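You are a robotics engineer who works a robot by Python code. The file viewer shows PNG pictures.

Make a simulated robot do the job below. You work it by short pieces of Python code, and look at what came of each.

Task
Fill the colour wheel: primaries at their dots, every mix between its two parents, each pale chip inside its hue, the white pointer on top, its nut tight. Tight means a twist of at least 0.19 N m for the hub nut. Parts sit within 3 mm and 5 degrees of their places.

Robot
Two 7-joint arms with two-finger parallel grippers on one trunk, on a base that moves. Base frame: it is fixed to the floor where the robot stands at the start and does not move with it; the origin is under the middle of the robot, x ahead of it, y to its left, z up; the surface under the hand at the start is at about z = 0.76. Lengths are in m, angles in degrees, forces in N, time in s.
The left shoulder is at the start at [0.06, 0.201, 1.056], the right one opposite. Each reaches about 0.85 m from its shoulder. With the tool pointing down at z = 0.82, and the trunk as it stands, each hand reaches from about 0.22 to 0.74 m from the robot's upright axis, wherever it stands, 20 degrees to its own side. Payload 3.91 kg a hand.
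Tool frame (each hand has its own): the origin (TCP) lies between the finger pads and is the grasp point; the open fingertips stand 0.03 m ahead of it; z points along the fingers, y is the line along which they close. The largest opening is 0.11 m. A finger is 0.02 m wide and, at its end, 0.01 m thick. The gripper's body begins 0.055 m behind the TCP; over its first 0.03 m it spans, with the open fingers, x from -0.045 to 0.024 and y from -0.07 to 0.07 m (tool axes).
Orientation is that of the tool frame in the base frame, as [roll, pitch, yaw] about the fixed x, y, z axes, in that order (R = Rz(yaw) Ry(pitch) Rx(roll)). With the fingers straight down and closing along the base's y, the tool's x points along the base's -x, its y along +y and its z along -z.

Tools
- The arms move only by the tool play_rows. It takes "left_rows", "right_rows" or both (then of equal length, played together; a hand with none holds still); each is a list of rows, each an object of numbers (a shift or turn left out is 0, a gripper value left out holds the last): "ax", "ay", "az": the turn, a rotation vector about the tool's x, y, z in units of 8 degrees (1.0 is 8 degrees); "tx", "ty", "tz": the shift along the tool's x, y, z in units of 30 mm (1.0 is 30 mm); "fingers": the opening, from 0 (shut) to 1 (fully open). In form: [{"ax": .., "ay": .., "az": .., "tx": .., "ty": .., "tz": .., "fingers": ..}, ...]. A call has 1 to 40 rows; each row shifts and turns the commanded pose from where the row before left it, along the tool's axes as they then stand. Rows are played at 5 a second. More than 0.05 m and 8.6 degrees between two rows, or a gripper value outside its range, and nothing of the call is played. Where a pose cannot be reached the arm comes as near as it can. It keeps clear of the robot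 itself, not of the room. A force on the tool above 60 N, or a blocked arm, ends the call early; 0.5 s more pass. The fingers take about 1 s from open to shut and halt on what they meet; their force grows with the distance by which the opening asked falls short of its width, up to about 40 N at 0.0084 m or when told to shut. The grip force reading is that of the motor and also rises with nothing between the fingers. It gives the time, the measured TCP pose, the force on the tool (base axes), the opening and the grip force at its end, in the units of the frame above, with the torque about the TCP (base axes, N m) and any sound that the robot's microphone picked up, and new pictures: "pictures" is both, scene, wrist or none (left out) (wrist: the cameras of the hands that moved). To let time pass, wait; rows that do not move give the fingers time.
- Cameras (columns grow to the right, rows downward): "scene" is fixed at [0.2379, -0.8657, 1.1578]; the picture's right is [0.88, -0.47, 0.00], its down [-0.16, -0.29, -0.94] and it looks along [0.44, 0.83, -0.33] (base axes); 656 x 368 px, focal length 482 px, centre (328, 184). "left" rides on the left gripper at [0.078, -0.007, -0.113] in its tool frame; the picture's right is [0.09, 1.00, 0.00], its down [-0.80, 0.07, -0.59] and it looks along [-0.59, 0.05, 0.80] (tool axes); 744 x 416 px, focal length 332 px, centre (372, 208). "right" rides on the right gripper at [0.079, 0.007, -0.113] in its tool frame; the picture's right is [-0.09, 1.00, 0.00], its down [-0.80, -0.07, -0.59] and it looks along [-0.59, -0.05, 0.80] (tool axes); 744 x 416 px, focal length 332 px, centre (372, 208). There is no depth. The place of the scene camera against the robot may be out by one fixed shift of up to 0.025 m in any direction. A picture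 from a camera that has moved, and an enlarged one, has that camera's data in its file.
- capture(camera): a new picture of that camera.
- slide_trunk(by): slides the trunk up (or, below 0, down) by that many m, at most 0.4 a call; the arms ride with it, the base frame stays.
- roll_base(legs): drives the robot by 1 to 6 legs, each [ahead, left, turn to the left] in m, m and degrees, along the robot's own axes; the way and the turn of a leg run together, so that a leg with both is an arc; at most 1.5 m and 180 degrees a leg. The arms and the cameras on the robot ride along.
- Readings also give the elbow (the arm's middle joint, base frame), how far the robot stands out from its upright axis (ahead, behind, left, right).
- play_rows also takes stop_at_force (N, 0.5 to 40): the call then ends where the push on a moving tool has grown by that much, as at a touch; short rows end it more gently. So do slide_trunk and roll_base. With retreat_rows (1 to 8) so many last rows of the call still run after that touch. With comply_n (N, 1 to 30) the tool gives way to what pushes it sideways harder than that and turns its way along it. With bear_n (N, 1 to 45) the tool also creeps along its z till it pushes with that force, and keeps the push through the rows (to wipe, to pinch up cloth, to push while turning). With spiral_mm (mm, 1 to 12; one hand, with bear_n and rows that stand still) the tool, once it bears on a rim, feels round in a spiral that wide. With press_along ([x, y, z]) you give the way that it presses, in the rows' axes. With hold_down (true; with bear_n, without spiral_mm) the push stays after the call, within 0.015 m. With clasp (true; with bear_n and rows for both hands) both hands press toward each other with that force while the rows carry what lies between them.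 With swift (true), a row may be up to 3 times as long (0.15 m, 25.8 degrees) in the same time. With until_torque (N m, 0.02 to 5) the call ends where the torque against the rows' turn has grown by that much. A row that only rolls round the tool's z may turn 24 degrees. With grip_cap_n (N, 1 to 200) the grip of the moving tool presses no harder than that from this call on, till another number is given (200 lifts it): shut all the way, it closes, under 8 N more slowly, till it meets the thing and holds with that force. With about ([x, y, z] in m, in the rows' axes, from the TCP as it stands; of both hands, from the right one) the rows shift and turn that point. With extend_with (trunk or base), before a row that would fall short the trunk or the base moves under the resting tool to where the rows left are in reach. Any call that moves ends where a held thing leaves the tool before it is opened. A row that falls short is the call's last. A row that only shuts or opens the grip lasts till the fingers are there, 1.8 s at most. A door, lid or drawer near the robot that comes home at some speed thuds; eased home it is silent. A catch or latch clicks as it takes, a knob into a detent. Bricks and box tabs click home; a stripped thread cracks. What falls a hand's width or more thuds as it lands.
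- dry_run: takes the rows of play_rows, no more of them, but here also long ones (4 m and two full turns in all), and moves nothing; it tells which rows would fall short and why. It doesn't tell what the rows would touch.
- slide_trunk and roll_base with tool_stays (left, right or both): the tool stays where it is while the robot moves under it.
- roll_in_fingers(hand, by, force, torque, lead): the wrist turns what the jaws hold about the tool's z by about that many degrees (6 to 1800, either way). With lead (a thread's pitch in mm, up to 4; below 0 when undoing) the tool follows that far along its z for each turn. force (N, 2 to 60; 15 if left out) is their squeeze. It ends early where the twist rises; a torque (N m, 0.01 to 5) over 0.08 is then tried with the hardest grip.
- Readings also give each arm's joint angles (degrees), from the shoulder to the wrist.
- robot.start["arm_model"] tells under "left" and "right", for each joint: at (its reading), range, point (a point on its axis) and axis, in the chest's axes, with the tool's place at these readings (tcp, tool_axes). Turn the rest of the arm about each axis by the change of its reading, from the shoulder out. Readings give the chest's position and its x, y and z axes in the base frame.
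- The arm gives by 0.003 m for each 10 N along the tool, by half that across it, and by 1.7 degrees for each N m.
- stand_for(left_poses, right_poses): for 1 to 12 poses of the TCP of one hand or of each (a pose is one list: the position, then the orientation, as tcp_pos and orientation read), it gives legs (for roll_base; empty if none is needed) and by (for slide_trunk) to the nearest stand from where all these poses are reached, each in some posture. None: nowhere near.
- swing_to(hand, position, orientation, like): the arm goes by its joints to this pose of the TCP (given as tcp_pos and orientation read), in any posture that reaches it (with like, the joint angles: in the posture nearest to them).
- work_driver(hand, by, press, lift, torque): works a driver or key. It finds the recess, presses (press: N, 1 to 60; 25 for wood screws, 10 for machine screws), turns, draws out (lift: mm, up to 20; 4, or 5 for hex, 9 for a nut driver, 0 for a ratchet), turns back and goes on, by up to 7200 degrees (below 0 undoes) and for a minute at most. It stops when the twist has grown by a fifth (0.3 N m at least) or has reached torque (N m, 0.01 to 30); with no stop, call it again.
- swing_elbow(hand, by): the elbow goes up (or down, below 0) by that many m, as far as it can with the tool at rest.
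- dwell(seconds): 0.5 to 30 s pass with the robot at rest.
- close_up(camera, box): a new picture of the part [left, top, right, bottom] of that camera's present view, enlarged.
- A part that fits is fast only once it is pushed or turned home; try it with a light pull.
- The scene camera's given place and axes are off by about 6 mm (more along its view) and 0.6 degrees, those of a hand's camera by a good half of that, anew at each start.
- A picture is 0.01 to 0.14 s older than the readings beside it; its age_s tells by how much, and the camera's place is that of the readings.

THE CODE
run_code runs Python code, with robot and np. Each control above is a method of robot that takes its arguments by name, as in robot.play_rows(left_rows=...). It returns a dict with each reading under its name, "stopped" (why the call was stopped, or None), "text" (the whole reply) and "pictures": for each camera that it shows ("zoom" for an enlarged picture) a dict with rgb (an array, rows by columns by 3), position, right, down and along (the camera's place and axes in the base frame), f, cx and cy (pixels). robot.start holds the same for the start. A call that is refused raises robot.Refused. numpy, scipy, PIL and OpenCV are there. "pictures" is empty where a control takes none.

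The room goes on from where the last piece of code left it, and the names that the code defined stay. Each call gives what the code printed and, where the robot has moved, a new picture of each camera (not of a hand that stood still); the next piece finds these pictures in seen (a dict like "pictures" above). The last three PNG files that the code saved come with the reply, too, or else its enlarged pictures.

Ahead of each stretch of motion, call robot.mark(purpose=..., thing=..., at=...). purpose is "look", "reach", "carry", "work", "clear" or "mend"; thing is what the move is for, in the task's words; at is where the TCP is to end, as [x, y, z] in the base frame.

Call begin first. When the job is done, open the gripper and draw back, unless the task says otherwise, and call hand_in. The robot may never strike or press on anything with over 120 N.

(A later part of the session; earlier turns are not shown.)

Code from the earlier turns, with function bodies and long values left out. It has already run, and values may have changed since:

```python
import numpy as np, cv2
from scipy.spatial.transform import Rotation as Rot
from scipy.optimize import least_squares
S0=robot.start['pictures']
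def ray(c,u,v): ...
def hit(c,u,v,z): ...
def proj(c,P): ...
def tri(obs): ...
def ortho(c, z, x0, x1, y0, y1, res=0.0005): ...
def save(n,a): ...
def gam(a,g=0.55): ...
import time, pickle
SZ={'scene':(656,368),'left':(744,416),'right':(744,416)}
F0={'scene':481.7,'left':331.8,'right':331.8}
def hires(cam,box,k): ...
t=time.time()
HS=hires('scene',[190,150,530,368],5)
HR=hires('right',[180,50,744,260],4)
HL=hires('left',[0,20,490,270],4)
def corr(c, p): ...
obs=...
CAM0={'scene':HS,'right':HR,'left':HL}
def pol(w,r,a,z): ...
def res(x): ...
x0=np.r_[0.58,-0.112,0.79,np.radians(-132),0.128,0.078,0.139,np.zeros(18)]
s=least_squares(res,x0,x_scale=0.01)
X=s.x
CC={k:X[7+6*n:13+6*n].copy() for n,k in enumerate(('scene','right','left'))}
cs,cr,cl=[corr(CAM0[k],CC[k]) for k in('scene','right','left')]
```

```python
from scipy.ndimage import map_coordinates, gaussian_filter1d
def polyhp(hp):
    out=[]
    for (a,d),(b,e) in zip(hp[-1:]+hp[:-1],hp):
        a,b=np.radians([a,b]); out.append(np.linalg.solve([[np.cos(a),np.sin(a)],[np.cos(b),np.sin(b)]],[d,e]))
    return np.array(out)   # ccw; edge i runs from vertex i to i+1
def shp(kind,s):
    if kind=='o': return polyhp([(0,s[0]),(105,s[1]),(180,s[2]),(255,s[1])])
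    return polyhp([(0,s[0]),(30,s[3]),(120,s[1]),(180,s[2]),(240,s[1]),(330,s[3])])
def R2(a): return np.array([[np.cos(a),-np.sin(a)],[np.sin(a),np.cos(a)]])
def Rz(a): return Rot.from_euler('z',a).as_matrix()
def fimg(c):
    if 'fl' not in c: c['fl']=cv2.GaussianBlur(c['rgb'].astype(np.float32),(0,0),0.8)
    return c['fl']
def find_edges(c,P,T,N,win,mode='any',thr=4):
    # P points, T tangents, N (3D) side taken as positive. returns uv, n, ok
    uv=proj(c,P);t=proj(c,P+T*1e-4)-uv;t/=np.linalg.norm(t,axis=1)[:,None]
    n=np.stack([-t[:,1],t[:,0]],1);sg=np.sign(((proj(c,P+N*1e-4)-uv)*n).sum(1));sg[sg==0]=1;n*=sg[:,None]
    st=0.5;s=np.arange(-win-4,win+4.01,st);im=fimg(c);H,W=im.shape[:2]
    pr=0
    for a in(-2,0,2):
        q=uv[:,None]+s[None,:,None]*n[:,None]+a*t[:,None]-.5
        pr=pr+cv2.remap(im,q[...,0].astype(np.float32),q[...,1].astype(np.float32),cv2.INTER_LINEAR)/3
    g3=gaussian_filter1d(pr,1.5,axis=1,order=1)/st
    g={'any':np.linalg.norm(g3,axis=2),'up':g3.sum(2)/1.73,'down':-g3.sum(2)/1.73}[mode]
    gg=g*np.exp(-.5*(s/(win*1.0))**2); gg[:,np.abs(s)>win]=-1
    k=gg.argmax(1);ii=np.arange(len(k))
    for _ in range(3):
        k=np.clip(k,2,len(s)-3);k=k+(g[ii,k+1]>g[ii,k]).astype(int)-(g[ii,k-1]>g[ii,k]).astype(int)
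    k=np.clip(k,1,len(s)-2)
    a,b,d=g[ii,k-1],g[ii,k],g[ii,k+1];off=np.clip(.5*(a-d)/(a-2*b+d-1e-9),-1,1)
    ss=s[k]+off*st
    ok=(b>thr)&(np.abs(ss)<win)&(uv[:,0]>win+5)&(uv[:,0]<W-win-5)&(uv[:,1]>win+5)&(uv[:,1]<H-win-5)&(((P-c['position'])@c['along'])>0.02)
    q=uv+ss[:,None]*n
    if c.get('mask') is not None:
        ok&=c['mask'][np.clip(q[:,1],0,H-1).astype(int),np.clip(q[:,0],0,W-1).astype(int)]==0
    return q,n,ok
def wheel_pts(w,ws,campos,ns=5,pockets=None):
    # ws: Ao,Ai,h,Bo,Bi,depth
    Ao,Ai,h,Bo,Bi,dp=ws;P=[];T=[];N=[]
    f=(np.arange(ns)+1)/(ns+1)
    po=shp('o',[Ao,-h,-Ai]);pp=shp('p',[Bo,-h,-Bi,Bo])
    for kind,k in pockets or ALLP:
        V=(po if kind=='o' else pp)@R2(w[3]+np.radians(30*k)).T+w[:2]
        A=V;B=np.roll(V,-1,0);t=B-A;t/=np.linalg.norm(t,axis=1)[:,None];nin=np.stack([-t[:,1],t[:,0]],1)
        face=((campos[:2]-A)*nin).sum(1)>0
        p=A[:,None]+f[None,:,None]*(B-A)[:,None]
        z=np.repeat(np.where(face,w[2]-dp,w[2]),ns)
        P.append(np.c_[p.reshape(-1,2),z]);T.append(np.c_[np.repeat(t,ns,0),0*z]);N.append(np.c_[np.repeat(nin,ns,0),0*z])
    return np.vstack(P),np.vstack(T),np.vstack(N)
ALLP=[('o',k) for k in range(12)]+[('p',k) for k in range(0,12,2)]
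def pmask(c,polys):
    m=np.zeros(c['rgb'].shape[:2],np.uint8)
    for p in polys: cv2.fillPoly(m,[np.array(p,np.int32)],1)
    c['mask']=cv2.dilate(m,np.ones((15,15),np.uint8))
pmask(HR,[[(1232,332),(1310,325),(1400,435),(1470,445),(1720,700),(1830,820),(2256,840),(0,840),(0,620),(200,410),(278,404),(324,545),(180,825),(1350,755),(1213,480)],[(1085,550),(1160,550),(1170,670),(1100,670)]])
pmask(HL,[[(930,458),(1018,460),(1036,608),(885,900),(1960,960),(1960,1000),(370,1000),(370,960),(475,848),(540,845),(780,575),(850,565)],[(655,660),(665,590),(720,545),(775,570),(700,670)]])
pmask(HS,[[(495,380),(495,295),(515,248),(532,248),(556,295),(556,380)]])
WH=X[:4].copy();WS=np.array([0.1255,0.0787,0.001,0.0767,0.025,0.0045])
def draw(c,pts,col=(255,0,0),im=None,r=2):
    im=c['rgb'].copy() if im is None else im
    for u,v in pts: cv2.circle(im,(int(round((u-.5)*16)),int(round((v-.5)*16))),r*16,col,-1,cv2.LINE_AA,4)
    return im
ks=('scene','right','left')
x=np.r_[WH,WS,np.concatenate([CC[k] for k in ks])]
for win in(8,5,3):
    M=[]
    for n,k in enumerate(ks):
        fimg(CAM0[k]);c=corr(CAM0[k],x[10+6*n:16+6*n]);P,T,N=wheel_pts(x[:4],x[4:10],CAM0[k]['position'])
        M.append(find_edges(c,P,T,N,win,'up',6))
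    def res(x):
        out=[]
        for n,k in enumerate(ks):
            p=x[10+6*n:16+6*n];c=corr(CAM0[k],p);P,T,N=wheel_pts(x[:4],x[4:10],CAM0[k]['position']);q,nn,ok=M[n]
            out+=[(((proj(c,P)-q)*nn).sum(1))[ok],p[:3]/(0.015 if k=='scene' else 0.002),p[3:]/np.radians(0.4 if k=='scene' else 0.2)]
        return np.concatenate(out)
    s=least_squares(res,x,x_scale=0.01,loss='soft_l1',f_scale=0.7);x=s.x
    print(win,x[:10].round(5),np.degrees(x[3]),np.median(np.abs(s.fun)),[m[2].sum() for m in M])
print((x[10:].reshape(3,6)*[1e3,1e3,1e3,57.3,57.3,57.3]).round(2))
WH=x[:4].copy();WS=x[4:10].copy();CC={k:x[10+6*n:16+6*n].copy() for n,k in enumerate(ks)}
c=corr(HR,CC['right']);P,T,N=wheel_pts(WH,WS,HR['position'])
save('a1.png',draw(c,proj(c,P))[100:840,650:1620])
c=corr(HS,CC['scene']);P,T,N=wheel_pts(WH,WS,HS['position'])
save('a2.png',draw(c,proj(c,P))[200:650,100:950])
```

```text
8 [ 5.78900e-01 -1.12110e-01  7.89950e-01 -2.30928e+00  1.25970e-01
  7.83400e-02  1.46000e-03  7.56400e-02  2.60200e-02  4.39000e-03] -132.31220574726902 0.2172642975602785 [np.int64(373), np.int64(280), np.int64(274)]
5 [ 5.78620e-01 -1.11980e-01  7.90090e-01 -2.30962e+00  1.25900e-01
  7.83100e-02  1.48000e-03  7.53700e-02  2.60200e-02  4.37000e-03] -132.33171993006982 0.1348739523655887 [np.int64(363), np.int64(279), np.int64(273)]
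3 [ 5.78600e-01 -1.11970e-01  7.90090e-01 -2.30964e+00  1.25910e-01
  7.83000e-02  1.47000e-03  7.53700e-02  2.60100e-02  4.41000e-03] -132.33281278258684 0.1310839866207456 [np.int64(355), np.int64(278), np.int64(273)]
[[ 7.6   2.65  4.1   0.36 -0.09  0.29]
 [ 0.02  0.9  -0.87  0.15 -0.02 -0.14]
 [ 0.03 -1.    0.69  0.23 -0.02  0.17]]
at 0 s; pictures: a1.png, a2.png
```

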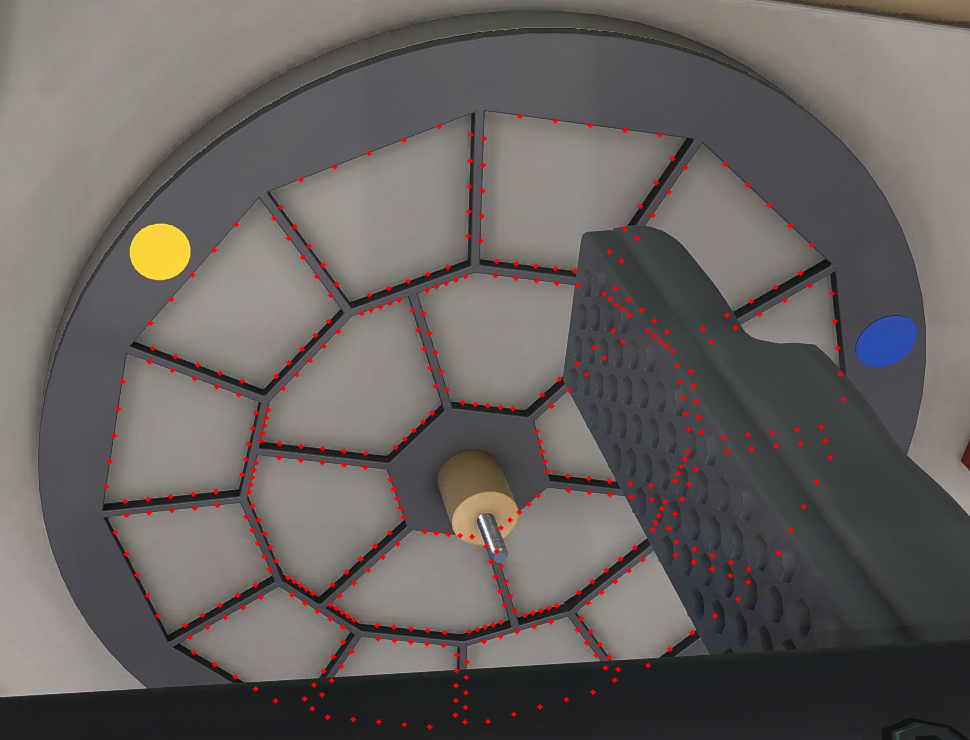

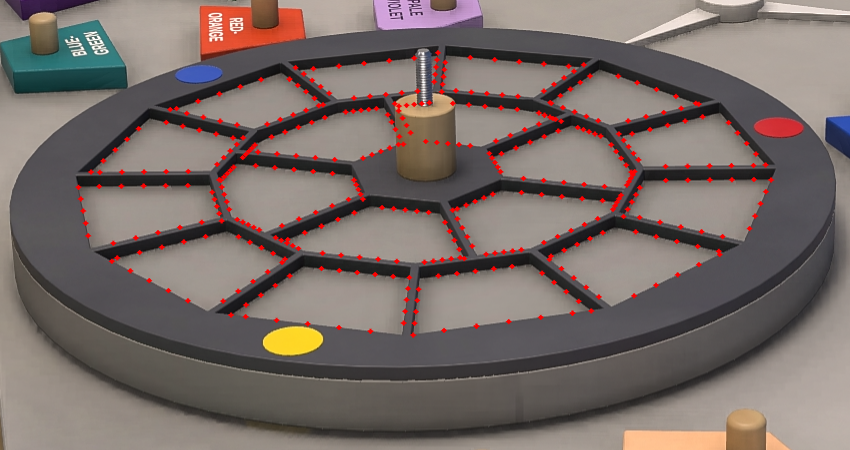

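```python
cs,cr,cl=[corr(CAM0[k],CC[k]) for k in ks]
ini={'violet':((87,161),(124,197),(161,140)),'green':((229,163),(334,177),(313,123)),'blue-green':((198,221),(226,265),(143,217)),
'red-orange':((301,206),(300,250),(364,192)),'yellow':((771,86),(810,119),(843,70)),'blue':((926,316),(1074,309),(1021,303)),
'red':((1051,477),(1229,478),(1130,400)),'blue-violet':((1061,557),(1131,653),(1185,549)),'yellow-orange':((1414,779),(1627,762),(1481,666)),
'red-violet':((1099,777),(1242,901),(1258,756)),'orange':((446,691),(549,791),(581,659)),'yellow-green':((168,723),(235,835),(296,700)),
'pale orange':((723,669),(791,727),(846,618)),'pale red':((515,1014),(559,914),(414,892)),'pale blue':((744,878),(886,848),(863,878)),
'pale violet':((476,197),(474,222),(543,175)),'pale yellow':((459,117),(530,114),(493,107)),'pale green':((586,121),(604,142),(657,96))}
HUE=['yellow','yellow-orange','orange','red-orange','red','red-violet','violet','blue-violet','blue','blue-green','green','yellow-green']
def kind(n): return 'p' if n.startswith('pale') else 'o'
def kidx(n): return HUE.index(n.replace('pale ',''))
CH={}
for n,(a,b,k) in ini.items():
    A=hit(cs,*a,0.7755);B=hit(cs,*b,0.7755);K=hit(cs,*k,0.7915)
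    t=(B-A)[:2];nn=np.array([t[1],-t[0]]);nn/=np.linalg.norm(nn)
    if nn@((A+B)/2-K)[:2]<0: nn=-nn
    CH[n]=np.array([K[0],K[1],np.arctan2(nn[1],nn[0])])
    print(n,K[:2].round(4),np.degrees(CH[n][2]).round(1),'len',np.linalg.norm(t).round(4),'xo',(nn@((A+B)/2-K)[:2]).round(4),'lat',((t/np.linalg.norm(t))@((A+B)/2-K)[:2]).round(4))
for n,pts in{'red':[(1051,477),(1229,478),(1176,421),(1069,421)],'pale red':[(515,1014),(559,914),(543,877),(371,908),(335,975),(457,1053)],'pale blue':[(744,878),(886,848),(953,854),(938,962),(843,982),(701,911)]}.items():
    print(n,np.array([R2(-CH[n][2])@(hit(cs,*p,0.7755)[:2]-CH[n][:2]) for p in pts]).round(4).tolist())
```

```text
violet [0.5365 0.2171] -178.6 len 0.06 xo 0.0273 lat -0.0043
green [0.6092 0.2067] -139.7 len 0.058 xo 0.0266 lat -0.0032
blue-green [0.4989 0.1163] -5.7 len 0.0595 xo 0.0288 lat 0.0006
red-orange [0.5951 0.1001] 160.1 len 0.0572 xo 0.0291 lat -0.002
yellow [0.8818 0.1574] 169.3 len 0.0602 xo 0.0277 lat -0.004
blue [ 0.7759 -0.1492] 68.1 len 0.0617 xo 0.0291 lat -0.001
red [ 0.7565 -0.2433] -119.5 len 0.062 xo 0.0299 lat -0.0001
blue-violet [ 0.7017 -0.3414] 163.4 len 0.0621 xo 0.0291 lat -0.0002
yellow-orange [ 0.7308 -0.4377] -110.9 len 0.0623 xo 0.029 lat 0.0002
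red-violet [ 0.6438 -0.4431] 177.9 len 0.0625 xo 0.0291 lat 0.0006
orange [ 0.5055 -0.3103] -175.5 len 0.0618 xo 0.0292 lat 0.0012
yellow-green [ 0.4255 -0.2918] 179.8 len 0.0625 xo 0.0289 lat 0.0001
pale orange [ 0.5853 -0.327 ] -177.3 len 0.0373 xo 0.0326 lat 0.0015
pale red [ 0.4214 -0.3903] -40.6 len 0.0394 xo 0.0311 lat 0.0003
pale blue [ 0.5216 -0.4384] 80.6 len 0.0399 xo 0.0308 lat -0.0003
pale violet [0.6751 0.0822] 155.1 len 0.0335 xo 0.0315 lat -0.0003
pale yellow [0.6965 0.1876] 68.9 len 0.0364 xo 0.036 lat 0.0019
pale green [0.7762 0.1642] 168.8 len 0.0355 xo 0.0322 lat -0.0016
red [[0.0299, -0.0311], [0.0299, 0.0309], [-0.0167, 0.0202], [-0.0163, -0.0191]]
pale red [[0.0311, -0.0194], [0.0311, 0.02], [0.0229, 0.0341], [-0.0164, 0.0123], [-0.016, -0.0147], [0.0218, -0.0355]]
pale blue [[0.0308, 0.0202], [0.0308, -0.0197], [0.0225, -0.0353], [-0.017, -0.0132], [-0.0164, 0.0118], [0.0213, 0.0353]]
at 0 s; pictures: none, as the robot has not moved
```

```python
SH={'o':np.array([0.0295,0.0231,0.0165]),'p':np.array([0.031,0.0193,0.0165,0.0368])}
DIM=np.array([0.010,0.0063,0.016])  # thickness, knob radius, knob height
def chip_local(kd,s,dim,cam_l,ns=7,top=False):
    # chip frame: origin under the knob at the chip's bottom; cam_l: camera in that frame
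    V=shp(kd,s);A=V;B=np.roll(V,-1,0);L=np.linalg.norm(B-A,axis=1);t=(B-A)/L[:,None];no=np.stack([t[:,1],-t[:,0]],1)
    face=((cam_l[:2]-A)*no).sum(1)>0
    f=np.linspace(.15,.85,ns);p=(A[:,None]+f[None,:,None]*(B-A)[:,None]).reshape(-1,2)
    z=np.repeat(np.where(face&(not top),0,dim[0]),ns)
    P=np.c_[p,z];T=np.c_[np.repeat(t,ns,0),0*z];N=np.c_[np.repeat(no,ns,0),0*z]
    return P,T,N
def knob_local(dim,cam_l):
    d=cam_l[:2]/np.linalg.norm(cam_l[:2]);e=np.array([-d[1],d[0]]);P=[];T=[];N=[]
    r=dim[1];al=r/np.linalg.norm(cam_l[:2])
    for sg in(1,-1):
        u=sg*e*np.sqrt(1-al*al)+d*al
        for z in np.linspace(.003,dim[2]-.004,5):
            P.append([*(r*u),dim[0]+z]);T.append([0,0,1]);N.append([*u,0])
    for a in np.radians([-60,-30,0,30,60]):
        u=d*np.cos(a)+e*np.sin(a);P.append([*(r*u),dim[0]]);T.append([-u[1],u[0],0]);N.append([*u,0])
    return np.array(P),np.array(T,float),np.array(N,float)
def chip_pts(n,pose,zb,s,dim,campos,pose0=None,knob=True):
    p0=pose if pose0 is None else pose0
    cam_l=Rz(p0[2]).T@(campos-[p0[0],p0[1],zb])
    P,T,N=chip_local(kind(n),s,dim,cam_l)
    if knob:
        a,b,c=knob_local(dim,cam_l);P=np.vstack([P,a]);T=np.vstack([T,b]);N=np.vstack([N,c])
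    R=Rz(pose[2]);return P@R.T+[pose[0],pose[1],zb],T@R.T,N@R.T
ZM=0.7655
# hand-set better starts from the left camera
for n,(a,b,k) in {'violet':((1690,431),(1886,443),(1776,541)),'green':((1581,679),(1741,603),(1701,725)),'red-orange':((1343,545),(1514,609),(1395,667)),'pale violet':((1322,741),(1418,778),(1339,844)),'pale yellow':((1704,872),(1640,948),(1612,909))}.items():
    A=hit(cl,*a,0.7755);B=hit(cl,*b,0.7755);K=hit(cl,*k,0.7915)
    t=(B-A)[:2];nn=np.array([t[1],-t[0]]);nn/=np.linalg.norm(nn)
    if nn@((A+B)/2-K)[:2]<0: nn=-nn
    print(n,K[:2].round(4),np.degrees(np.arctan2(nn[1],nn[0])).round(1),CH[n][:2].round(4),np.degrees(CH[n][2]).round(1))
    CH[n]=np.array([K[0],K[1],np.arctan2(nn[1],nn[0])])
def fit_chip(n,cams,pose,zb,wins=(10,6,3),fitz=False,show=False,knob=True):
    x=np.r_[pose,zb]
    for win in wins:
        p0=x[:3].copy()
        M=[find_edges(c,*chip_pts(n,x[:3],x[3],SH[kind(n)],DIM,c['position'],None,knob),win,'any',3) for c in cams]
        def res(y):
            o=[((proj(c,chip_pts(n,y[:3],y[3],SH[kind(n)],DIM,c['position'],p0,knob)[0])-q)*nn).sum(1)[ok] for c,(q,nn,ok) in zip(cams,M)]
            return np.concatenate(o+[[(y[3]-zb)/(0.003 if fitz else 1e-6)]])
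        s=least_squares(res,x,x_scale=[1e-3,1e-3,.02,1e-3],loss='cauchy',f_scale=max(.7,win/4));x=s.x
    return x,np.median(np.abs(s.fun)),(np.abs(s.fun)<1.5).sum()-1
for k in ks: fimg(CAM0[k])
cs,cr,cl=[corr(CAM0[k],CC[k]) for k in ks]
for n in CH:
    y,m,c=fit_chip(n,[cs,cr,cl],CH[n],ZM);CH[n]=y[:3];print(n,y[:2].round(4),np.degrees(y[2]).round(1),round(m,2),c)
im=HS['rgb'].copy()
for n in CH: draw(cs,proj(cs,chip_pts(n,CH[n],ZM,SH[kind(n)],DIM,cs['position'])[0]),im=im,col=(0,255,255))
save('a1.png',im)
```

```text
violet [0.5363 0.2162] -178.8 [0.5365 0.2171] -178.6
green [0.6081 0.2055] -145.0 [0.6092 0.2067] -139.7
red-orange [0.5934 0.099 ] 161.7 [0.5951 0.1001] 160.1
pale violet [0.6727 0.0818] 158.7 [0.6751 0.0822] 155.1
pale yellow [0.6965 0.187 ] 66.7 [0.6965 0.1876] 68.9
violet [0.5371 0.2176] -180.4 0.38 100
green [0.6093 0.2066] -144.2 0.65 101
blue-green [0.4982 0.1156] -6.2 0.72 88
red-orange [0.5952 0.0994] 160.9 0.51 101
yellow [0.8826 0.1585] 168.4 0.61 41
blue [ 0.7764 -0.1487] 71.3 0.53 35
red [ 0.7564 -0.2441] -119.2 0.76 32
blue-violet [ 0.7019 -0.3418] 163.0 0.51 67
yellow-orange [ 0.7316 -0.4378] -110.5 0.38 36
red-violet [ 0.644  -0.4439] 178.6 0.76 50
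orange [ 0.5057 -0.3116] -175.2 0.5 73
yellow-green [ 0.4255 -0.2923] 179.6 0.65 60
pale orange [ 0.5849 -0.3276] -180.1 0.85 109
pale red [ 0.4209 -0.3909] -40.8 0.55 87
pale blue [ 0.5211 -0.4386] 82.4 0.74 53
pale violet [0.6745 0.0817] 160.2 0.51 78
pale yellow [0.6965 0.1877] 71.4 1.1 127
pale green [0.7765 0.1645] 178.3 0.45 49
at 0 s; pictures: a1.png
```

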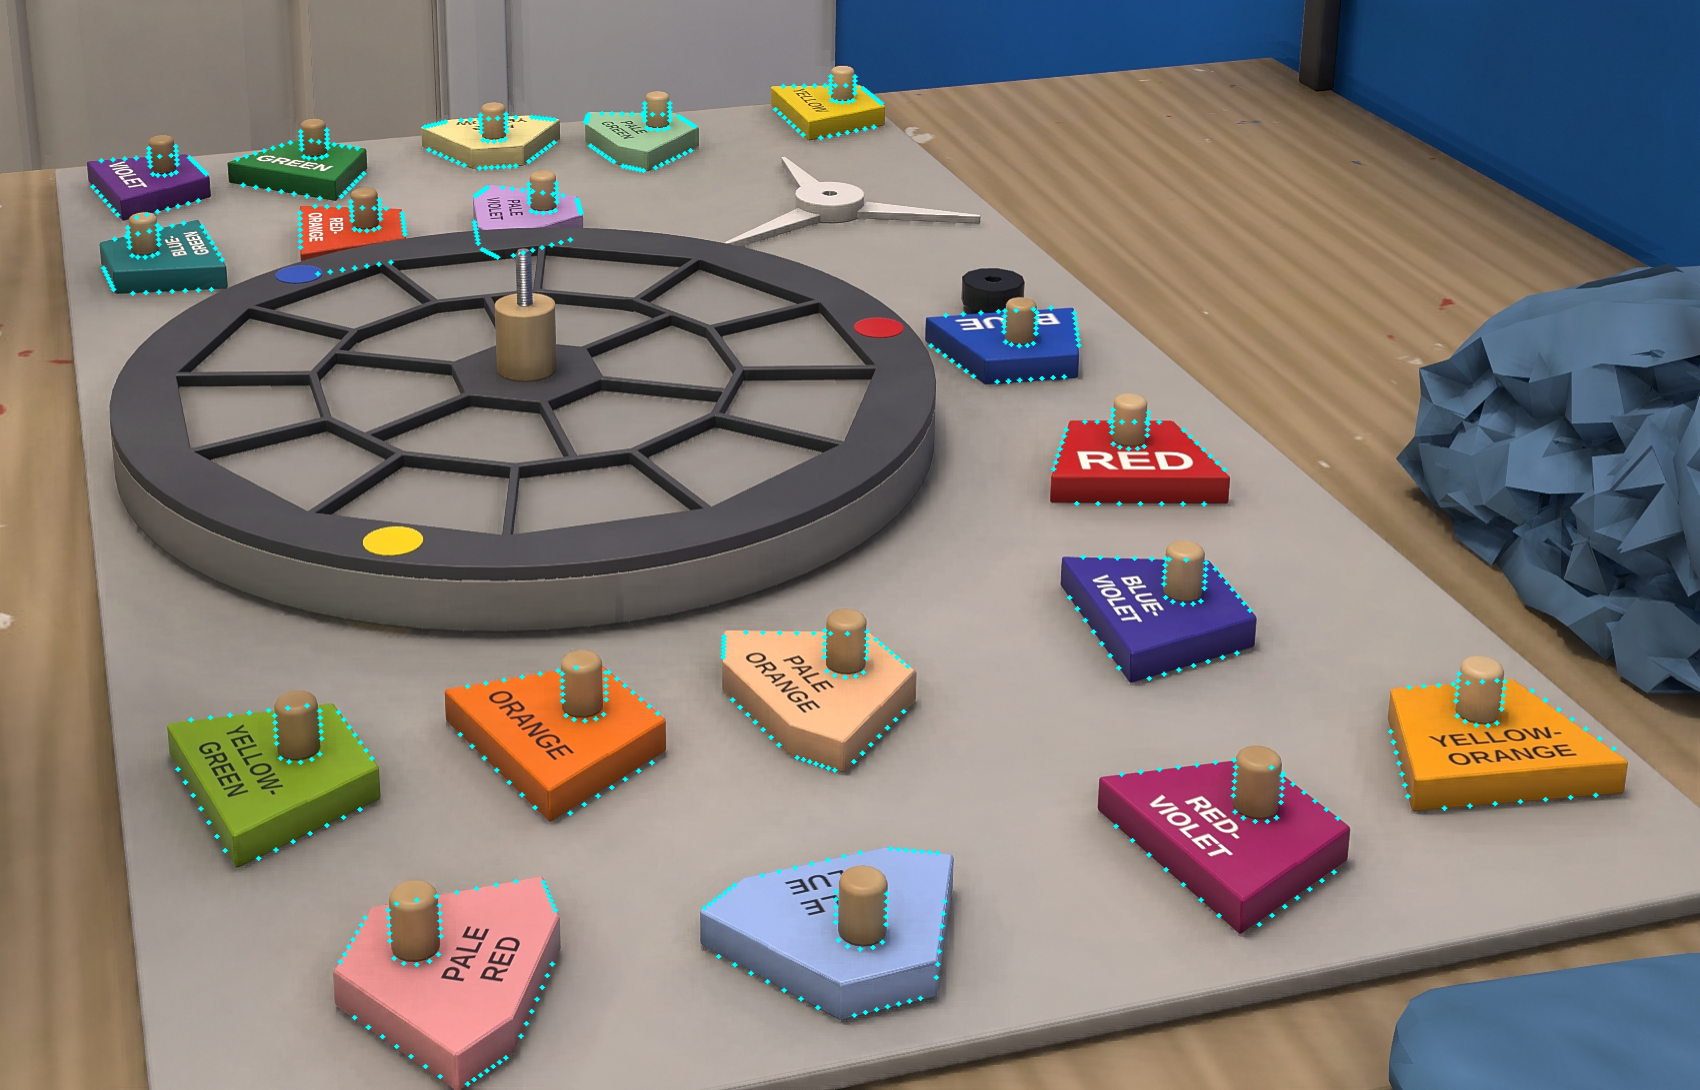

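```python
names=list(CH)
def unpack(x):
    return dict(wh=x[:4],ws=x[4:10],cc={k:x[10+6*n:16+6*n] for n,k in enumerate(ks)},sh={'o':x[28:31],'p':x[31:35]},dim=np.r_[x[35:37],DIM[2]],zm=x[37],ch={n:x[38+3*i:41+3*i] for i,n in enumerate(names)})
x=np.r_[WH,WS,np.concatenate([CC[k] for k in ks]),SH['o'],SH['p'],DIM[:2],ZM,np.concatenate([CH[n] for n in names])]
def allpts(u,k,u0):
    cp=CAM0[k]['position']
    W=wheel_pts(u['wh'],u['ws'],cp)
    C=[chip_pts(n,u['ch'][n],u['zm'],u['sh'][kind(n)],u['dim'],cp,u0['ch'][n]) for n in names]
    return W,[np.vstack([c[i] for c in C]) for i in range(3)]
t=time.time()
for win in(5,3):
    u0=unpack(x.copy());M={}
    for k in ks:
        c=corr(CAM0[k],u0['cc'][k]);W,C=allpts(u0,k,u0)
        a=find_edges(c,*W,win,'up',6);b=find_edges(c,*C,win,'any',4)
        M[k]=[np.concatenate([a[i],b[i]]) for i in range(3)]
    def res(x):
        u=unpack(x);out=[]
        for k in ks:
            p=u['cc'][k];c=corr(CAM0[k],p);W,C=allpts(u,k,u0);q,nn,ok=M[k]
            out+=[(((proj(c,np.vstack([W[0],C[0]]))-q)*nn).sum(1))[ok],p[:3]/(0.015 if k=='scene' else 0.002)*.5,p[3:]/np.radians(0.4 if k=='scene' else 0.2)*.5]
        return np.concatenate(out)
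    s=least_squares(res,x,x_scale=0.01,loss='cauchy',f_scale=0.6,max_nfev=12);x=s.x
    u=unpack(x);print(time.time()-t,np.median(np.abs(s.fun)),{k:u[k] for k in('wh','ws','sh','dim','zm')})
print((x[10:28].reshape(3,6)*[1e3,1e3,1e3,57.3,57.3,57.3]).round(2))
WH,WS,CC,SH,DIM,ZM,CH=[u[k] for k in('wh','ws','cc','sh','dim','zm','ch')]
for n in CH: print(n,CH[n][:2].round(4),np.degrees(CH[n][2]).round(1))
cs,cr,cl=[corr(CAM0[k],CC[k]) for k in ks]
HP=hires('scene',[325,172,405,218],9);save('a1.png',HP['rgb'])
```

```text
23.282391786575317 0.18792156144287064 {'wh': array([ 0.57877979, -0.11174555,  0.78994473, -2.30855934]), 'ws': array([0.12596828, 0.07832542, 0.00146252, 0.07541158, 0.02601534,
       0.00442911]), 'sh': {'o': array([0.02898254, 0.02245286, 0.01681169]), 'p': array([0.03106214, 0.01925647, 0.01637176, 0.03684522])}, 'dim': array([0.01079744, 0.00595942, 0.016     ]), 'zm': np.float64(0.7651019620856193)}
59.00083017349243 0.17605530800828917 {'wh': array([ 0.57852606, -0.11205926,  0.79013244, -2.3094934 ]), 'ws': array([0.1259015 , 0.07828315, 0.00146163, 0.07537165, 0.02600173,
       0.00442947]), 'sh': {'o': array([0.02897327, 0.02241908, 0.01679679]), 'p': array([0.03107548, 0.01925578, 0.01635452, 0.03680768])}, 'dim': array([0.01078316, 0.0059587 , 0.016     ]), 'zm': np.float64(0.7653216901310103)}
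[[ 7.57  2.29  3.77  0.34 -0.09  0.28]
 [ 0.03  1.   -0.86  0.16 -0.03 -0.16]
 [ 0.04 -1.11  0.69  0.23 -0.03  0.16]]
violet [0.5364 0.2169] -180.4
green [0.6089 0.2059] -143.9
blue-green [0.4982 0.115 ] -6.3
red-orange [0.5945 0.099 ] 161.0
yellow [0.8815 0.1571] 168.0
blue [ 0.7758 -0.15  ] 70.5
red [ 0.7561 -0.2441] -119.4
blue-violet [ 0.7015 -0.3419] 163.2
yellow-orange [ 0.7309 -0.4383] -110.7
red-violet [ 0.6436 -0.4439] 178.2
orange [ 0.5052 -0.3113] -175.2
yellow-green [ 0.425  -0.2928] 179.8
pale orange [ 0.585  -0.3276] -180.1
pale red [ 0.4207 -0.391 ] -41.2
pale blue [ 0.5211 -0.4391] 81.5
pale violet [0.6745 0.0815] 160.1
pale yellow [0.6963 0.1873] 71.0
pale green [0.7764 0.1643] 178.0
at 0 s; pictures: a1.png
```

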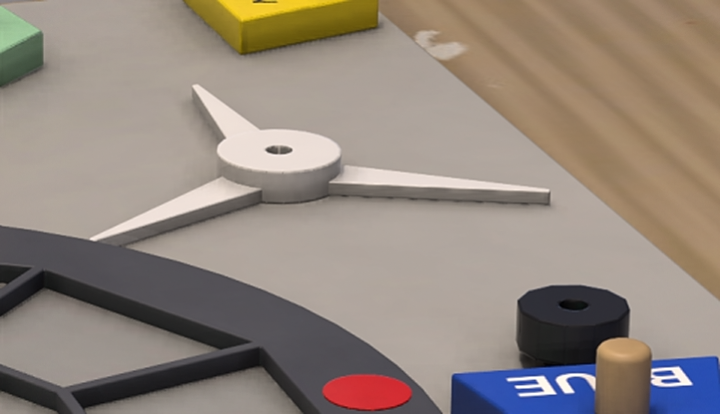

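```python
cp=corr(HP,CC['scene'])
def height(c,uv_bot,uv_top,zb):
    B=hit(c,*uv_bot,zb);zs=np.linspace(zb,zb+0.06,601);e=[abs(proj(c,[B[0],B[1],z])[1]-uv_top[1]) for z in zs];return B.round(4),zs[np.argmin(e)]-zb
print('ptr disc',height(cp,(287,202),(287,171),ZM),'arm',height(cp,(549,204),(549,193),ZM))
zt=ZM+0.008
PC=hit(cp,279,150,zt);print('ptr centre',PC,'dia',np.linalg.norm(hit(cp,217,151,zt)-hit(cp,341,150,zt)),'hole',np.linalg.norm(hit(cp,265,150,zt)-hit(cp,293,150,zt)))
for uv in[(549,191),(195,85),(92,239)]:
    P=hit(cp,*uv,ZM+0.003);d=P-PC;print(P.round(4),np.hypot(*d[:2]).round(4),np.degrees(np.arctan2(d[1],d[0])).round(1))
for h in(0.012,0.014,0.016):
    zt=ZM+h;print('nut',h,hit(cp,573,305,zt).round(4),np.linalg.norm(hit(cp,517,305,zt)-hit(cp,630,305,zt)).round(4),np.linalg.norm(hit(cp,558,305,zt)-hit(cp,588,305,zt)).round(4))
for n,o in dict(stud=[(cs,523,251),(cr,1149,656),(cl,667,656)],hubtop=[(cs,525,305),(cr,1135,618),(cl,699,618)],po_knob=[(cs,846,618),(cr,518,629),(cl,42,543)],bg_knob=[(cs,143,217),(cr,1886,307),(cl,1465,397)]).items():
    print(n,tri(o))
print('hub dia',np.linalg.norm(hit(cs,495,305,.8165)-hit(cs,555,305,.8165)),'stud',np.linalg.norm(hit(cs,516,280,.827)-hit(cs,532,280,.827)))
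RK={'o':0.0960,'p':0.0433}
def target(n,wh=None):
    wh=WH if wh is None else wh
    a=wh[3]+np.radians(30*kidx(n));r=RK[kind(n)]
    return np.array([wh[0]+r*np.cos(a),wh[1]+r*np.sin(a),a])
def wrap(a): return (a+180)%360-180
for n in CH:
    T=target(n);print(n,CH[n][:2].round(3),T[:2].round(3),wrap(np.degrees(T[2])).round(1),'turn',wrap(np.degrees(T[2]-CH[n][2])).round(1))
HN=hires('scene',[376,198,402,216],24);save('a1.png',HN['rgb'])
HH=hires('scene',[280,195,312,230],14);save('a2.png',HH['rgb'])
```

```text
ptr disc (array([0.7962, 0.0248, 0.7653]), np.float64(0.008499999999999952)) arm (array([ 0.8542, -0.009 ,  0.7653]), np.float64(0.0030000000000000027))
ptr centre [0.80329698 0.04063028 0.77332169] dia 0.032300680856772915 hole 0.007286927139359195
[ 0.855  -0.0077  0.7683] 0.0708 -43.1
[0.818  0.1092 0.7683] 0.0701 77.9
[0.7356 0.0188 0.7683] 0.0712 -162.1
nut 0.012 [ 0.8017 -0.0942  0.7773] 0.0264 0.007
nut 0.014 [ 0.7988 -0.0983  0.7793] 0.0263 0.007
nut 0.016 [ 0.7958 -0.1024  0.7813] 0.0261 0.0069
stud (array([ 0.5781483 , -0.11220457,  0.83757653]), [array([-0.3,  0.8]), array([0.6, 0.4]), array([-0.6,  0.4])])
hubtop (array([ 0.57794148, -0.11250825,  0.8166049 ]), [array([-0.9,  0.3]), array([-0.7,  0.1]), array([0.4, 1. ])])
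po_knob (array([ 0.58410079, -0.32736607,  0.79125389]), [array([-2.7,  2.3]), array([-0.2,  2. ]), array([0. , 1.2])])
bg_knob (array([0.49780963, 0.11499529, 0.79156352]), [array([-1.3,  1. ]), array([0.5, 2. ]), array([-0.5,  0.3])])
hub dia 0.022137082863279013 stud 0.005871261731310205
violet [0.536 0.217] [ 0.643 -0.041] 47.7 turn -131.9
green [0.609 0.206] [ 0.485 -0.092] 167.7 turn -48.4
blue-green [0.498 0.115] [ 0.508 -0.047] 137.7 turn 144.0
red-orange [0.595 0.099] [ 0.65  -0.177] -42.3 turn 156.7
yellow [0.882 0.157] [ 0.514 -0.183] -132.3 turn 59.7
blue [ 0.776 -0.15 ] [ 0.549 -0.021] 107.7 turn 37.2
red [ 0.756 -0.244] [ 0.672 -0.133] -12.3 turn 107.1
blue-violet [ 0.702 -0.342] [ 0.599 -0.018] 77.7 turn -85.5
yellow-orange [ 0.731 -0.438] [ 0.558 -0.206] -102.3 turn 8.4
red-violet [ 0.644 -0.444] [ 0.67  -0.083] 17.7 turn -160.5
orange [ 0.505 -0.311] [ 0.608 -0.204] -72.3 turn 102.9
yellow-green [ 0.425 -0.293] [ 0.487 -0.141] -162.3 turn 17.9
pale orange [ 0.585 -0.328] [ 0.592 -0.153] -72.3 turn 107.8
pale red [ 0.421 -0.391] [ 0.621 -0.121] -12.3 turn 28.8
pale blue [ 0.521 -0.439] [ 0.565 -0.071] 107.7 turn 26.2
pale violet [0.674 0.081] [ 0.608 -0.08 ] 47.7 turn -112.4
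pale yellow [0.696 0.187] [ 0.549 -0.144] -132.3 turn 156.6
pale green [0.776 0.164] [ 0.536 -0.103] 167.7 turn -10.3
at 0 s; pictures: a1.png, a2.png
```

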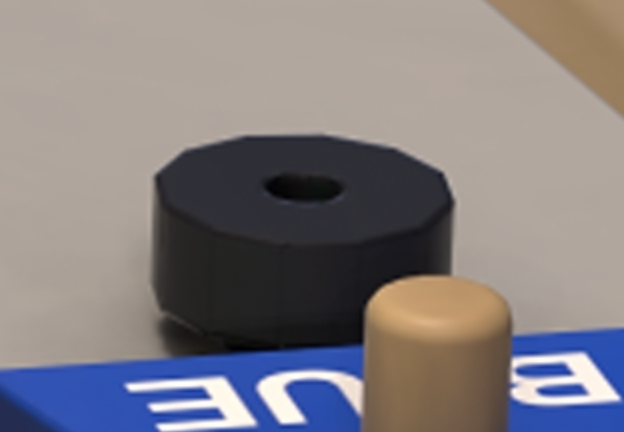

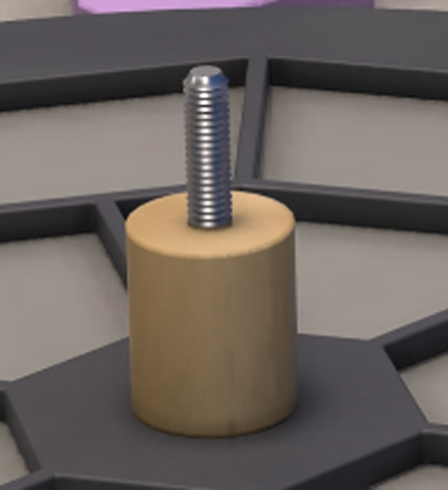

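```python
HG=hires('scene',[100,0,260,130],6);save('a1.png',HG['rgb'])
def pose(xy,z,yaw=170): return [float(xy[0]),float(xy[1]),z,180.,0.,float(yaw)]
L=[pose(CH[n],z) for n in('yellow','pale green','blue-green','violet') for z in(0.809,0.89)]+[pose(target(n),0.83) for n in('yellow','green','red-orange')]+[pose(PC,0.80)]
Rr=[pose(CH[n],z) for n in('blue','yellow-orange','yellow-green') for z in(0.809,0.89)]+[pose(target(n),0.83) for n in('blue','yellow-green','red-violet','blue-violet')]+[pose((0.798,-0.1),0.80),pose(CH['pale red'],0.809)]
r=robot.stand_for(left_poses=L,right_poses=Rr);print(r)
r=robot.dry_run(left_rows=[dict(az=5,tx=2),dict(tx=1)]);print(r)
```

```text
{'stopped': None, 'text': 'legs: [[0.3, 0.0, 0.0], [0.0, 0.0, -15.0]]\nby: -0.3', 'legs': [[0.3, 0.0, 0.0], [0.0, 0.0, -15.0]], 'by': -0.3, 'pictures': {}}
{'stopped': None, 'text': 'every row is in reach', 'every row is in reach': '', 'pictures': {}}
at 0 s; pictures: scene, a1.png
```

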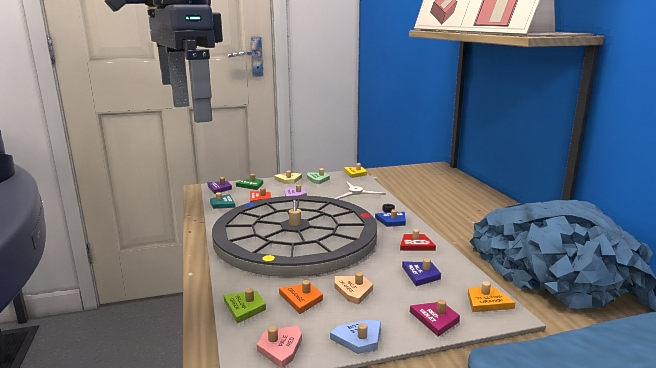

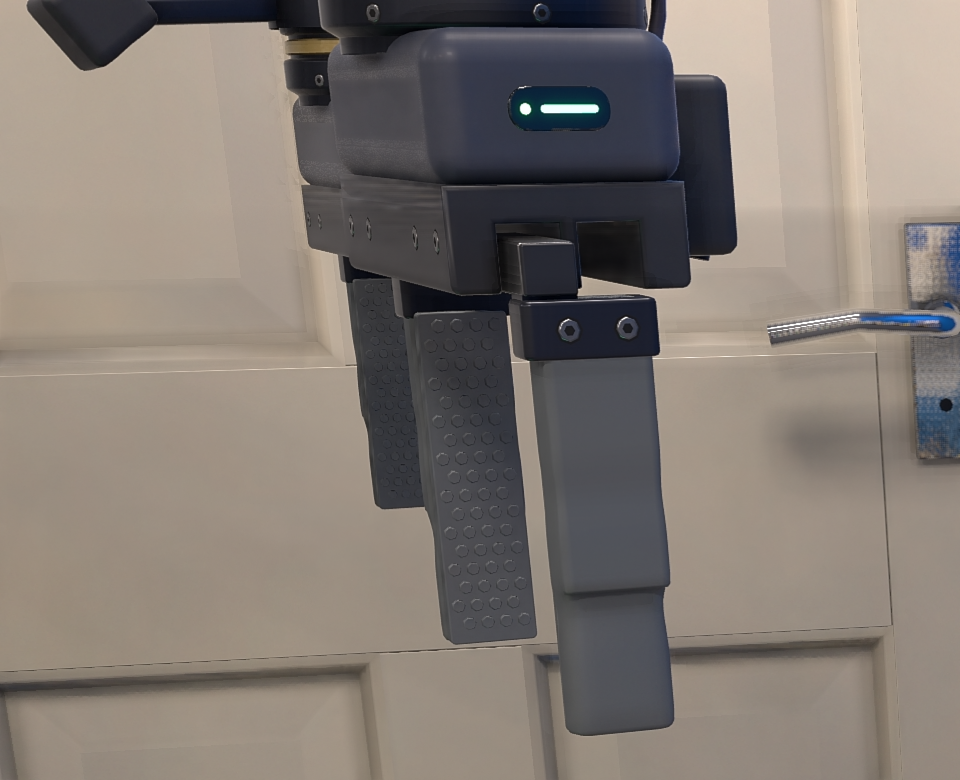

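```python
ST=dict(robot.start)
def Rdown(yaw): return Rot.from_euler('xyz',[180,0,yaw],degrees=True).as_matrix()
def meas(h,r=None):
    r=ST if r is None else r
    return np.array(r[h+'_tcp_pos']),Rot.from_euler('xyz',r[h+'_orientation'],degrees=True).as_matrix()
def torows(p,R,poses,fing=None):
    rows=[]
    for i,(q,Q) in enumerate(poses):
        t=R.T@(q-p)/0.03;a=np.degrees(Rot.from_matrix(R.T@Q).as_rotvec())/8
        d=dict(tx=float(t[0]),ty=float(t[1]),tz=float(t[2]),ax=float(a[0]),ay=float(a[1]),az=float(a[2]))
        if fing is not None and fing[i] is not None: d['fingers']=float(fing[i])
        rows.append(d);p,R=q,Q
    return rows
def virt(xy,z,yaw,ub,hd,vb=0,dz=0):
    B=R2(np.radians(-9.7))@[ub,vb];q=R2(-np.radians(hd))@(np.array(xy[:2])-B)
    return np.array([q[0],q[1],z-dz]),Rdown(yaw-hd)
for ub in(0.16,0.19,0.22):
  for h,n,xy,z in[('left','yellow',CH['yellow'],0.809),('left','yellow',CH['yellow'],0.88),('right','blue',CH['blue'],0.809),('right','nut',(0.798,-0.1),0.80),('left','nut',(0.798,-0.1),0.80),('left','ptr',PC,0.797),('right','y-o',CH['yellow-orange'],0.809),('left','green pocket',target('green'),0.83),('right','yg pocket',target('yellow-green'),0.83),('right','yg',CH['yellow-green'],0.809)]:
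    p,R=meas(h);q,Q=virt(xy,z,170,ub,-9.7)
    r=robot.dry_run(**{h+'_rows':torows(p,R,[(q+[0,0,.1],Q),(q,Q)])})
    print(ub,h,n,z,r['text'][:330].replace('\n',' | '))
```

```text
0.16 left yellow 0.809 every row is in reach
0.16 left yellow 0.88 every row is in reach
0.16 right blue 0.809 every row is in reach
0.16 right nut 0.8 every row is in reach
0.16 left nut 0.8 every row is in reach
0.16 left ptr 0.797 every row is in reach
0.16 right y-o 0.809 every row is in reach
0.16 left green pocket 0.83 every row is in reach
0.16 right yg pocket 0.83 every row is in reach
0.16 right yg 0.809 every row is in reach
0.19 left yellow 0.809 every row is in reach
0.19 left yellow 0.88 every row is in reach
0.19 right blue 0.809 every row is in reach
0.19 right nut 0.8 every row is in reach
0.19 left nut 0.8 every row is in reach
0.19 left ptr 0.797 every row is in reach
0.19 right y-o 0.809 every row is in reach
0.19 left green pocket 0.83 every row is in reach
0.19 right yg pocket 0.83 every row is in reach
0.19 right yg 0.809 every row is in reach
0.22 left yellow 0.809 every row is in reach
0.22 left yellow 0.88 every row is in reach
0.22 right blue 0.809 every row is in reach
0.22 right nut 0.8 every row is in reach
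0.22 left nut 0.8 every row is in reach
0.22 left ptr 0.797 every row is in reach
0.22 right y-o 0.809 every row is in reach
0.22 left green pocket 0.83 every row is in reach
0.22 right yg pocket 0.83 every row is in reach
0.22 right yg 0.809 every row is in reach
at 0 s; pictures: scene
```

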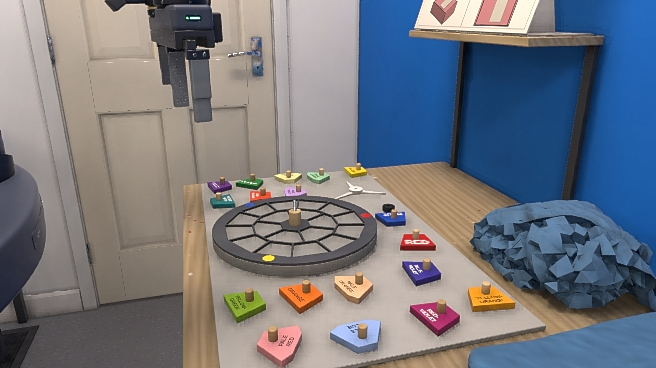

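```python
LOG=[]
def upd(r,quiet=False):
    global ST
    for k,v in r.items():
        if k not in('pictures',): ST[k]=v
    if not quiet: print(r['text'])
    return r
robot.mark(purpose='reach',thing='red chip',at=[0.756,-0.244,0.81])
r=upd(robot.roll_base(legs=[[0.18,0.0,-9.4]]))
```

```text
clock: 1.5
left_tcp_pos: [0.6141, 0.0341, 1.0559]
left_orientation: [-179.9, 0.2, 171.0]
left_contact_force: [-1.1, 0.2, 0.1]
left_moment: [-0.03, -0.03, 0.02]
left_gripper_width: 0.1102
left_grip_force: 0.0
left_joint angles: [-25.9, 21.5, -4.6, 97.5, -18.1, 69.5, 29.1]
left_elbow: [0.3847, 0.2146, 1.3705]
right_tcp_pos: [0.5205, -0.2912, 1.0642]
right_orientation: [179.9, 0.1, 171.1]
right_contact_force: [-0.4, 0.3, 0.2]
right_moment: [-0.03, 0.0, 0.0]
right_gripper_width: 0.11
right_grip_force: 0.0
right_joint angles: [-7.5, 7.6, 2.7, 106.5, -21.3, 70.8, 18.1]
right_elbow: [0.23, -0.337, 1.3748]
trunk travel left (down, up): [-0.5, 0.09]
robot x, y, heading: [0.1767, -0.0136, -9.0]
stands out: [0.478, 0.287, 0.325, 0.379]
chest position: [0.1745, -0.0139, 1.056]
chest axes: [[0.988, -0.1545, -0.0003], [0.1545, 0.988, 0.0003], [0.0002, -0.0004, 1.0]]
at 2 s; pictures: scene, right, left
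```

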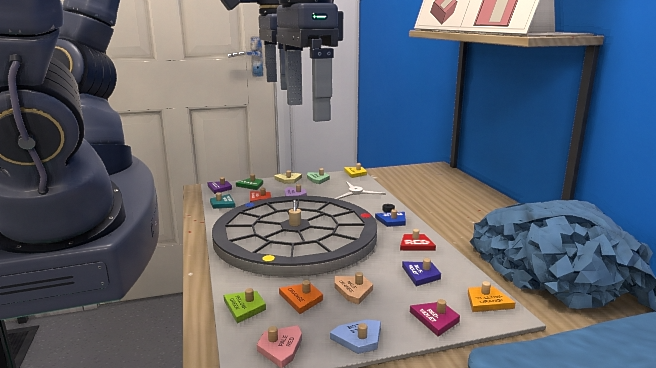

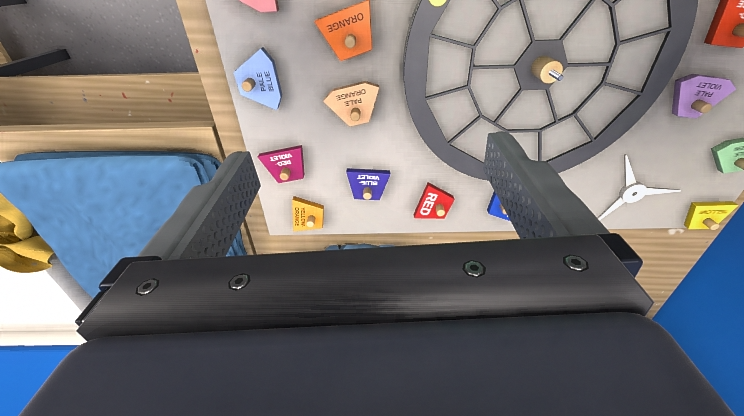

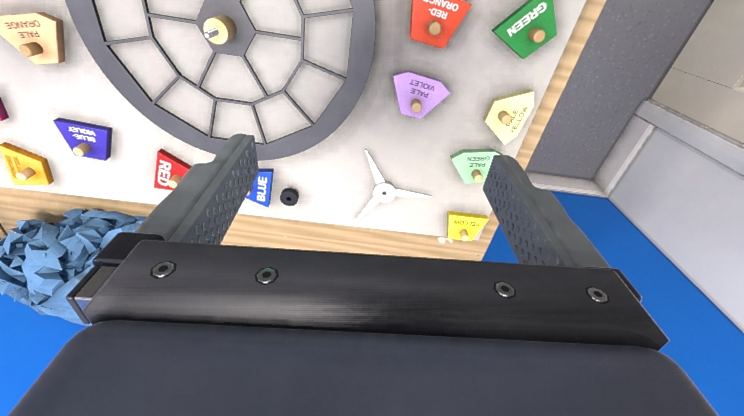

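```python
HR2=hires('right',[225,0,744,240],4);HL2=hires('left',[0,0,570,250],4)
def gmask(c,width):
    # static mask of the gripper body and fingers, from boxes in the tool frame
    h=c['cam'];p,R=c['tool'];m=np.zeros(c['rgb'].shape[:2],np.uint8)
    cc=corr(c,CC[h])
    def box(x0,x1,y0,y1,z0,z1):
        P=np.array([[x,y,z] for x in(x0,x1) for y in(y0,y1) for z in(z0,z1)])@R.T+p
        uv=proj(cc,P);cv2.fillConvexPoly(m,cv2.convexHull(uv.astype(np.int32)),1)
    for s in(1,-1):
        box(-.012,.012,s*(width/2-.001),s*(width/2+.012),-.06,.031)
        box(-.012,.012,s*(width/2-.001),s*(width/2+.017),-.06,.006)
    box(-.04,.025,-.07,.07,-.07,-.054)
    c['mask']=m
for c in(HR2,HL2):
    c['tool']=meas(c['cam']);gmask(c,0.11);fimg(c)
def locate(c,p0,chips,wins=(14,8,4,3),pockets=None,ZB={}):
    p=p0.copy()
    for win in wins:
        cc=corr(c,p);Ps=[];Q=[];NN=[]
        sets=[(wheel_pts(WH,WS,cc['position'],pockets=pockets),'up',6)]+[(chip_pts(n,CH[n],ZB.get(n,ZM),SH[kind(n)],DIM,cc['position']),'any',4) for n in chips]
        for (P,T,N),mode,th in sets:
            q,nn,ok=find_edges(cc,P,T,N,win,mode,th);Ps.append(P[ok]);Q.append(q[ok]);NN.append(nn[ok])
        P,Q,NN=map(np.vstack,(Ps,Q,NN))
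        s=least_squares(lambda p:np.r_[((proj(corr(c,p),P)-Q)*NN).sum(1),(p-p0)/[.005,.005,.005,.01,.01,.01]],p,x_scale=0.01,loss='cauchy',f_scale=max(.7,win/4));p=s.x
    return p,np.median(np.abs(s.fun)),(np.abs(s.fun)<1.5).sum(),len(s.fun)
U6=np.array([1e3,1e3,1e3,57.3,57.3,57.3])
PC2={}
for c in(HR2,HL2):
    p,m,a,b=locate(c,CC[c['cam']],list(CH));print(c['cam'],(p*U6).round(2),m,a,b,'before',(CC[c['cam']]*U6).round(2));PC2[c['cam']]=p
    p_,R_=c['tool'];print(' cam in tool',(R_.T@(c['position']-p_)).round(4),(R_.T@c['along']).round(4),(R_.T@c['right']).round(4))
for k in('right','left'):
    p_,R_=meas(k,robot.start);c=S0[k];print(k,' cam in tool',(R_.T@(c['position']-p_)).round(4),(R_.T@c['along']).round(4),(R_.T@c['right']).round(4))
def overlay(c,p,chips,ZB={},pockets=None):
    cc=corr(c,p);im=draw(cc,proj(cc,wheel_pts(WH,WS,cc['position'],pockets=pockets)[0]).clip(-1e4,1e4))
    for n in chips: draw(cc,proj(cc,chip_pts(n,CH[n],ZB.get(n,ZM),SH[kind(n)],DIM,cc['position'])[0]).clip(-1e4,1e4),im=im,col=(0,255,255))
    if c.get('mask') is not None: im[c['mask']>0,1]//=2
    return im
save('a1.png',cv2.resize(overlay(HR2,PC2['right'],CH),None,fx=.8,fy=.8,interpolation=cv2.INTER_AREA));save('a2.png',cv2.resize(overlay(HL2,PC2['left'],CH),None,fx=.8,fy=.8,interpolation=cv2.INTER_AREA))
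```

```text
right [-1.61  1.99 -2.08  0.12  0.08 -0.25] 0.16309305216432776 765 790 before [ 0.03  1.   -0.86  0.16 -0.03 -0.16]
 cam in tool [ 0.0778  0.0084 -0.1127] [-0.592  -0.0526  0.8043] [-8.790e-02  9.961e-01  5.000e-04]
left [-0.74  0.11  0.16  0.13  0.01  0.06] 0.19730293882528172 670 680 before [ 0.04 -1.11  0.69  0.23 -0.03  0.16]
 cam in tool [ 0.0769 -0.007  -0.1131] [-0.59    0.0541  0.8057] [ 0.0882  0.9962 -0.0022]
right  cam in tool [ 0.0808  0.0062 -0.1132] [-0.5943 -0.0485  0.8028] [-0.0856  0.9963 -0.0033]
left  cam in tool [ 0.078  -0.007  -0.1147] [-0.5926  0.0523  0.8038] [8.860e-02 9.961e-01 5.000e-04]
at 2 s; pictures: a1.png, a2.png
```

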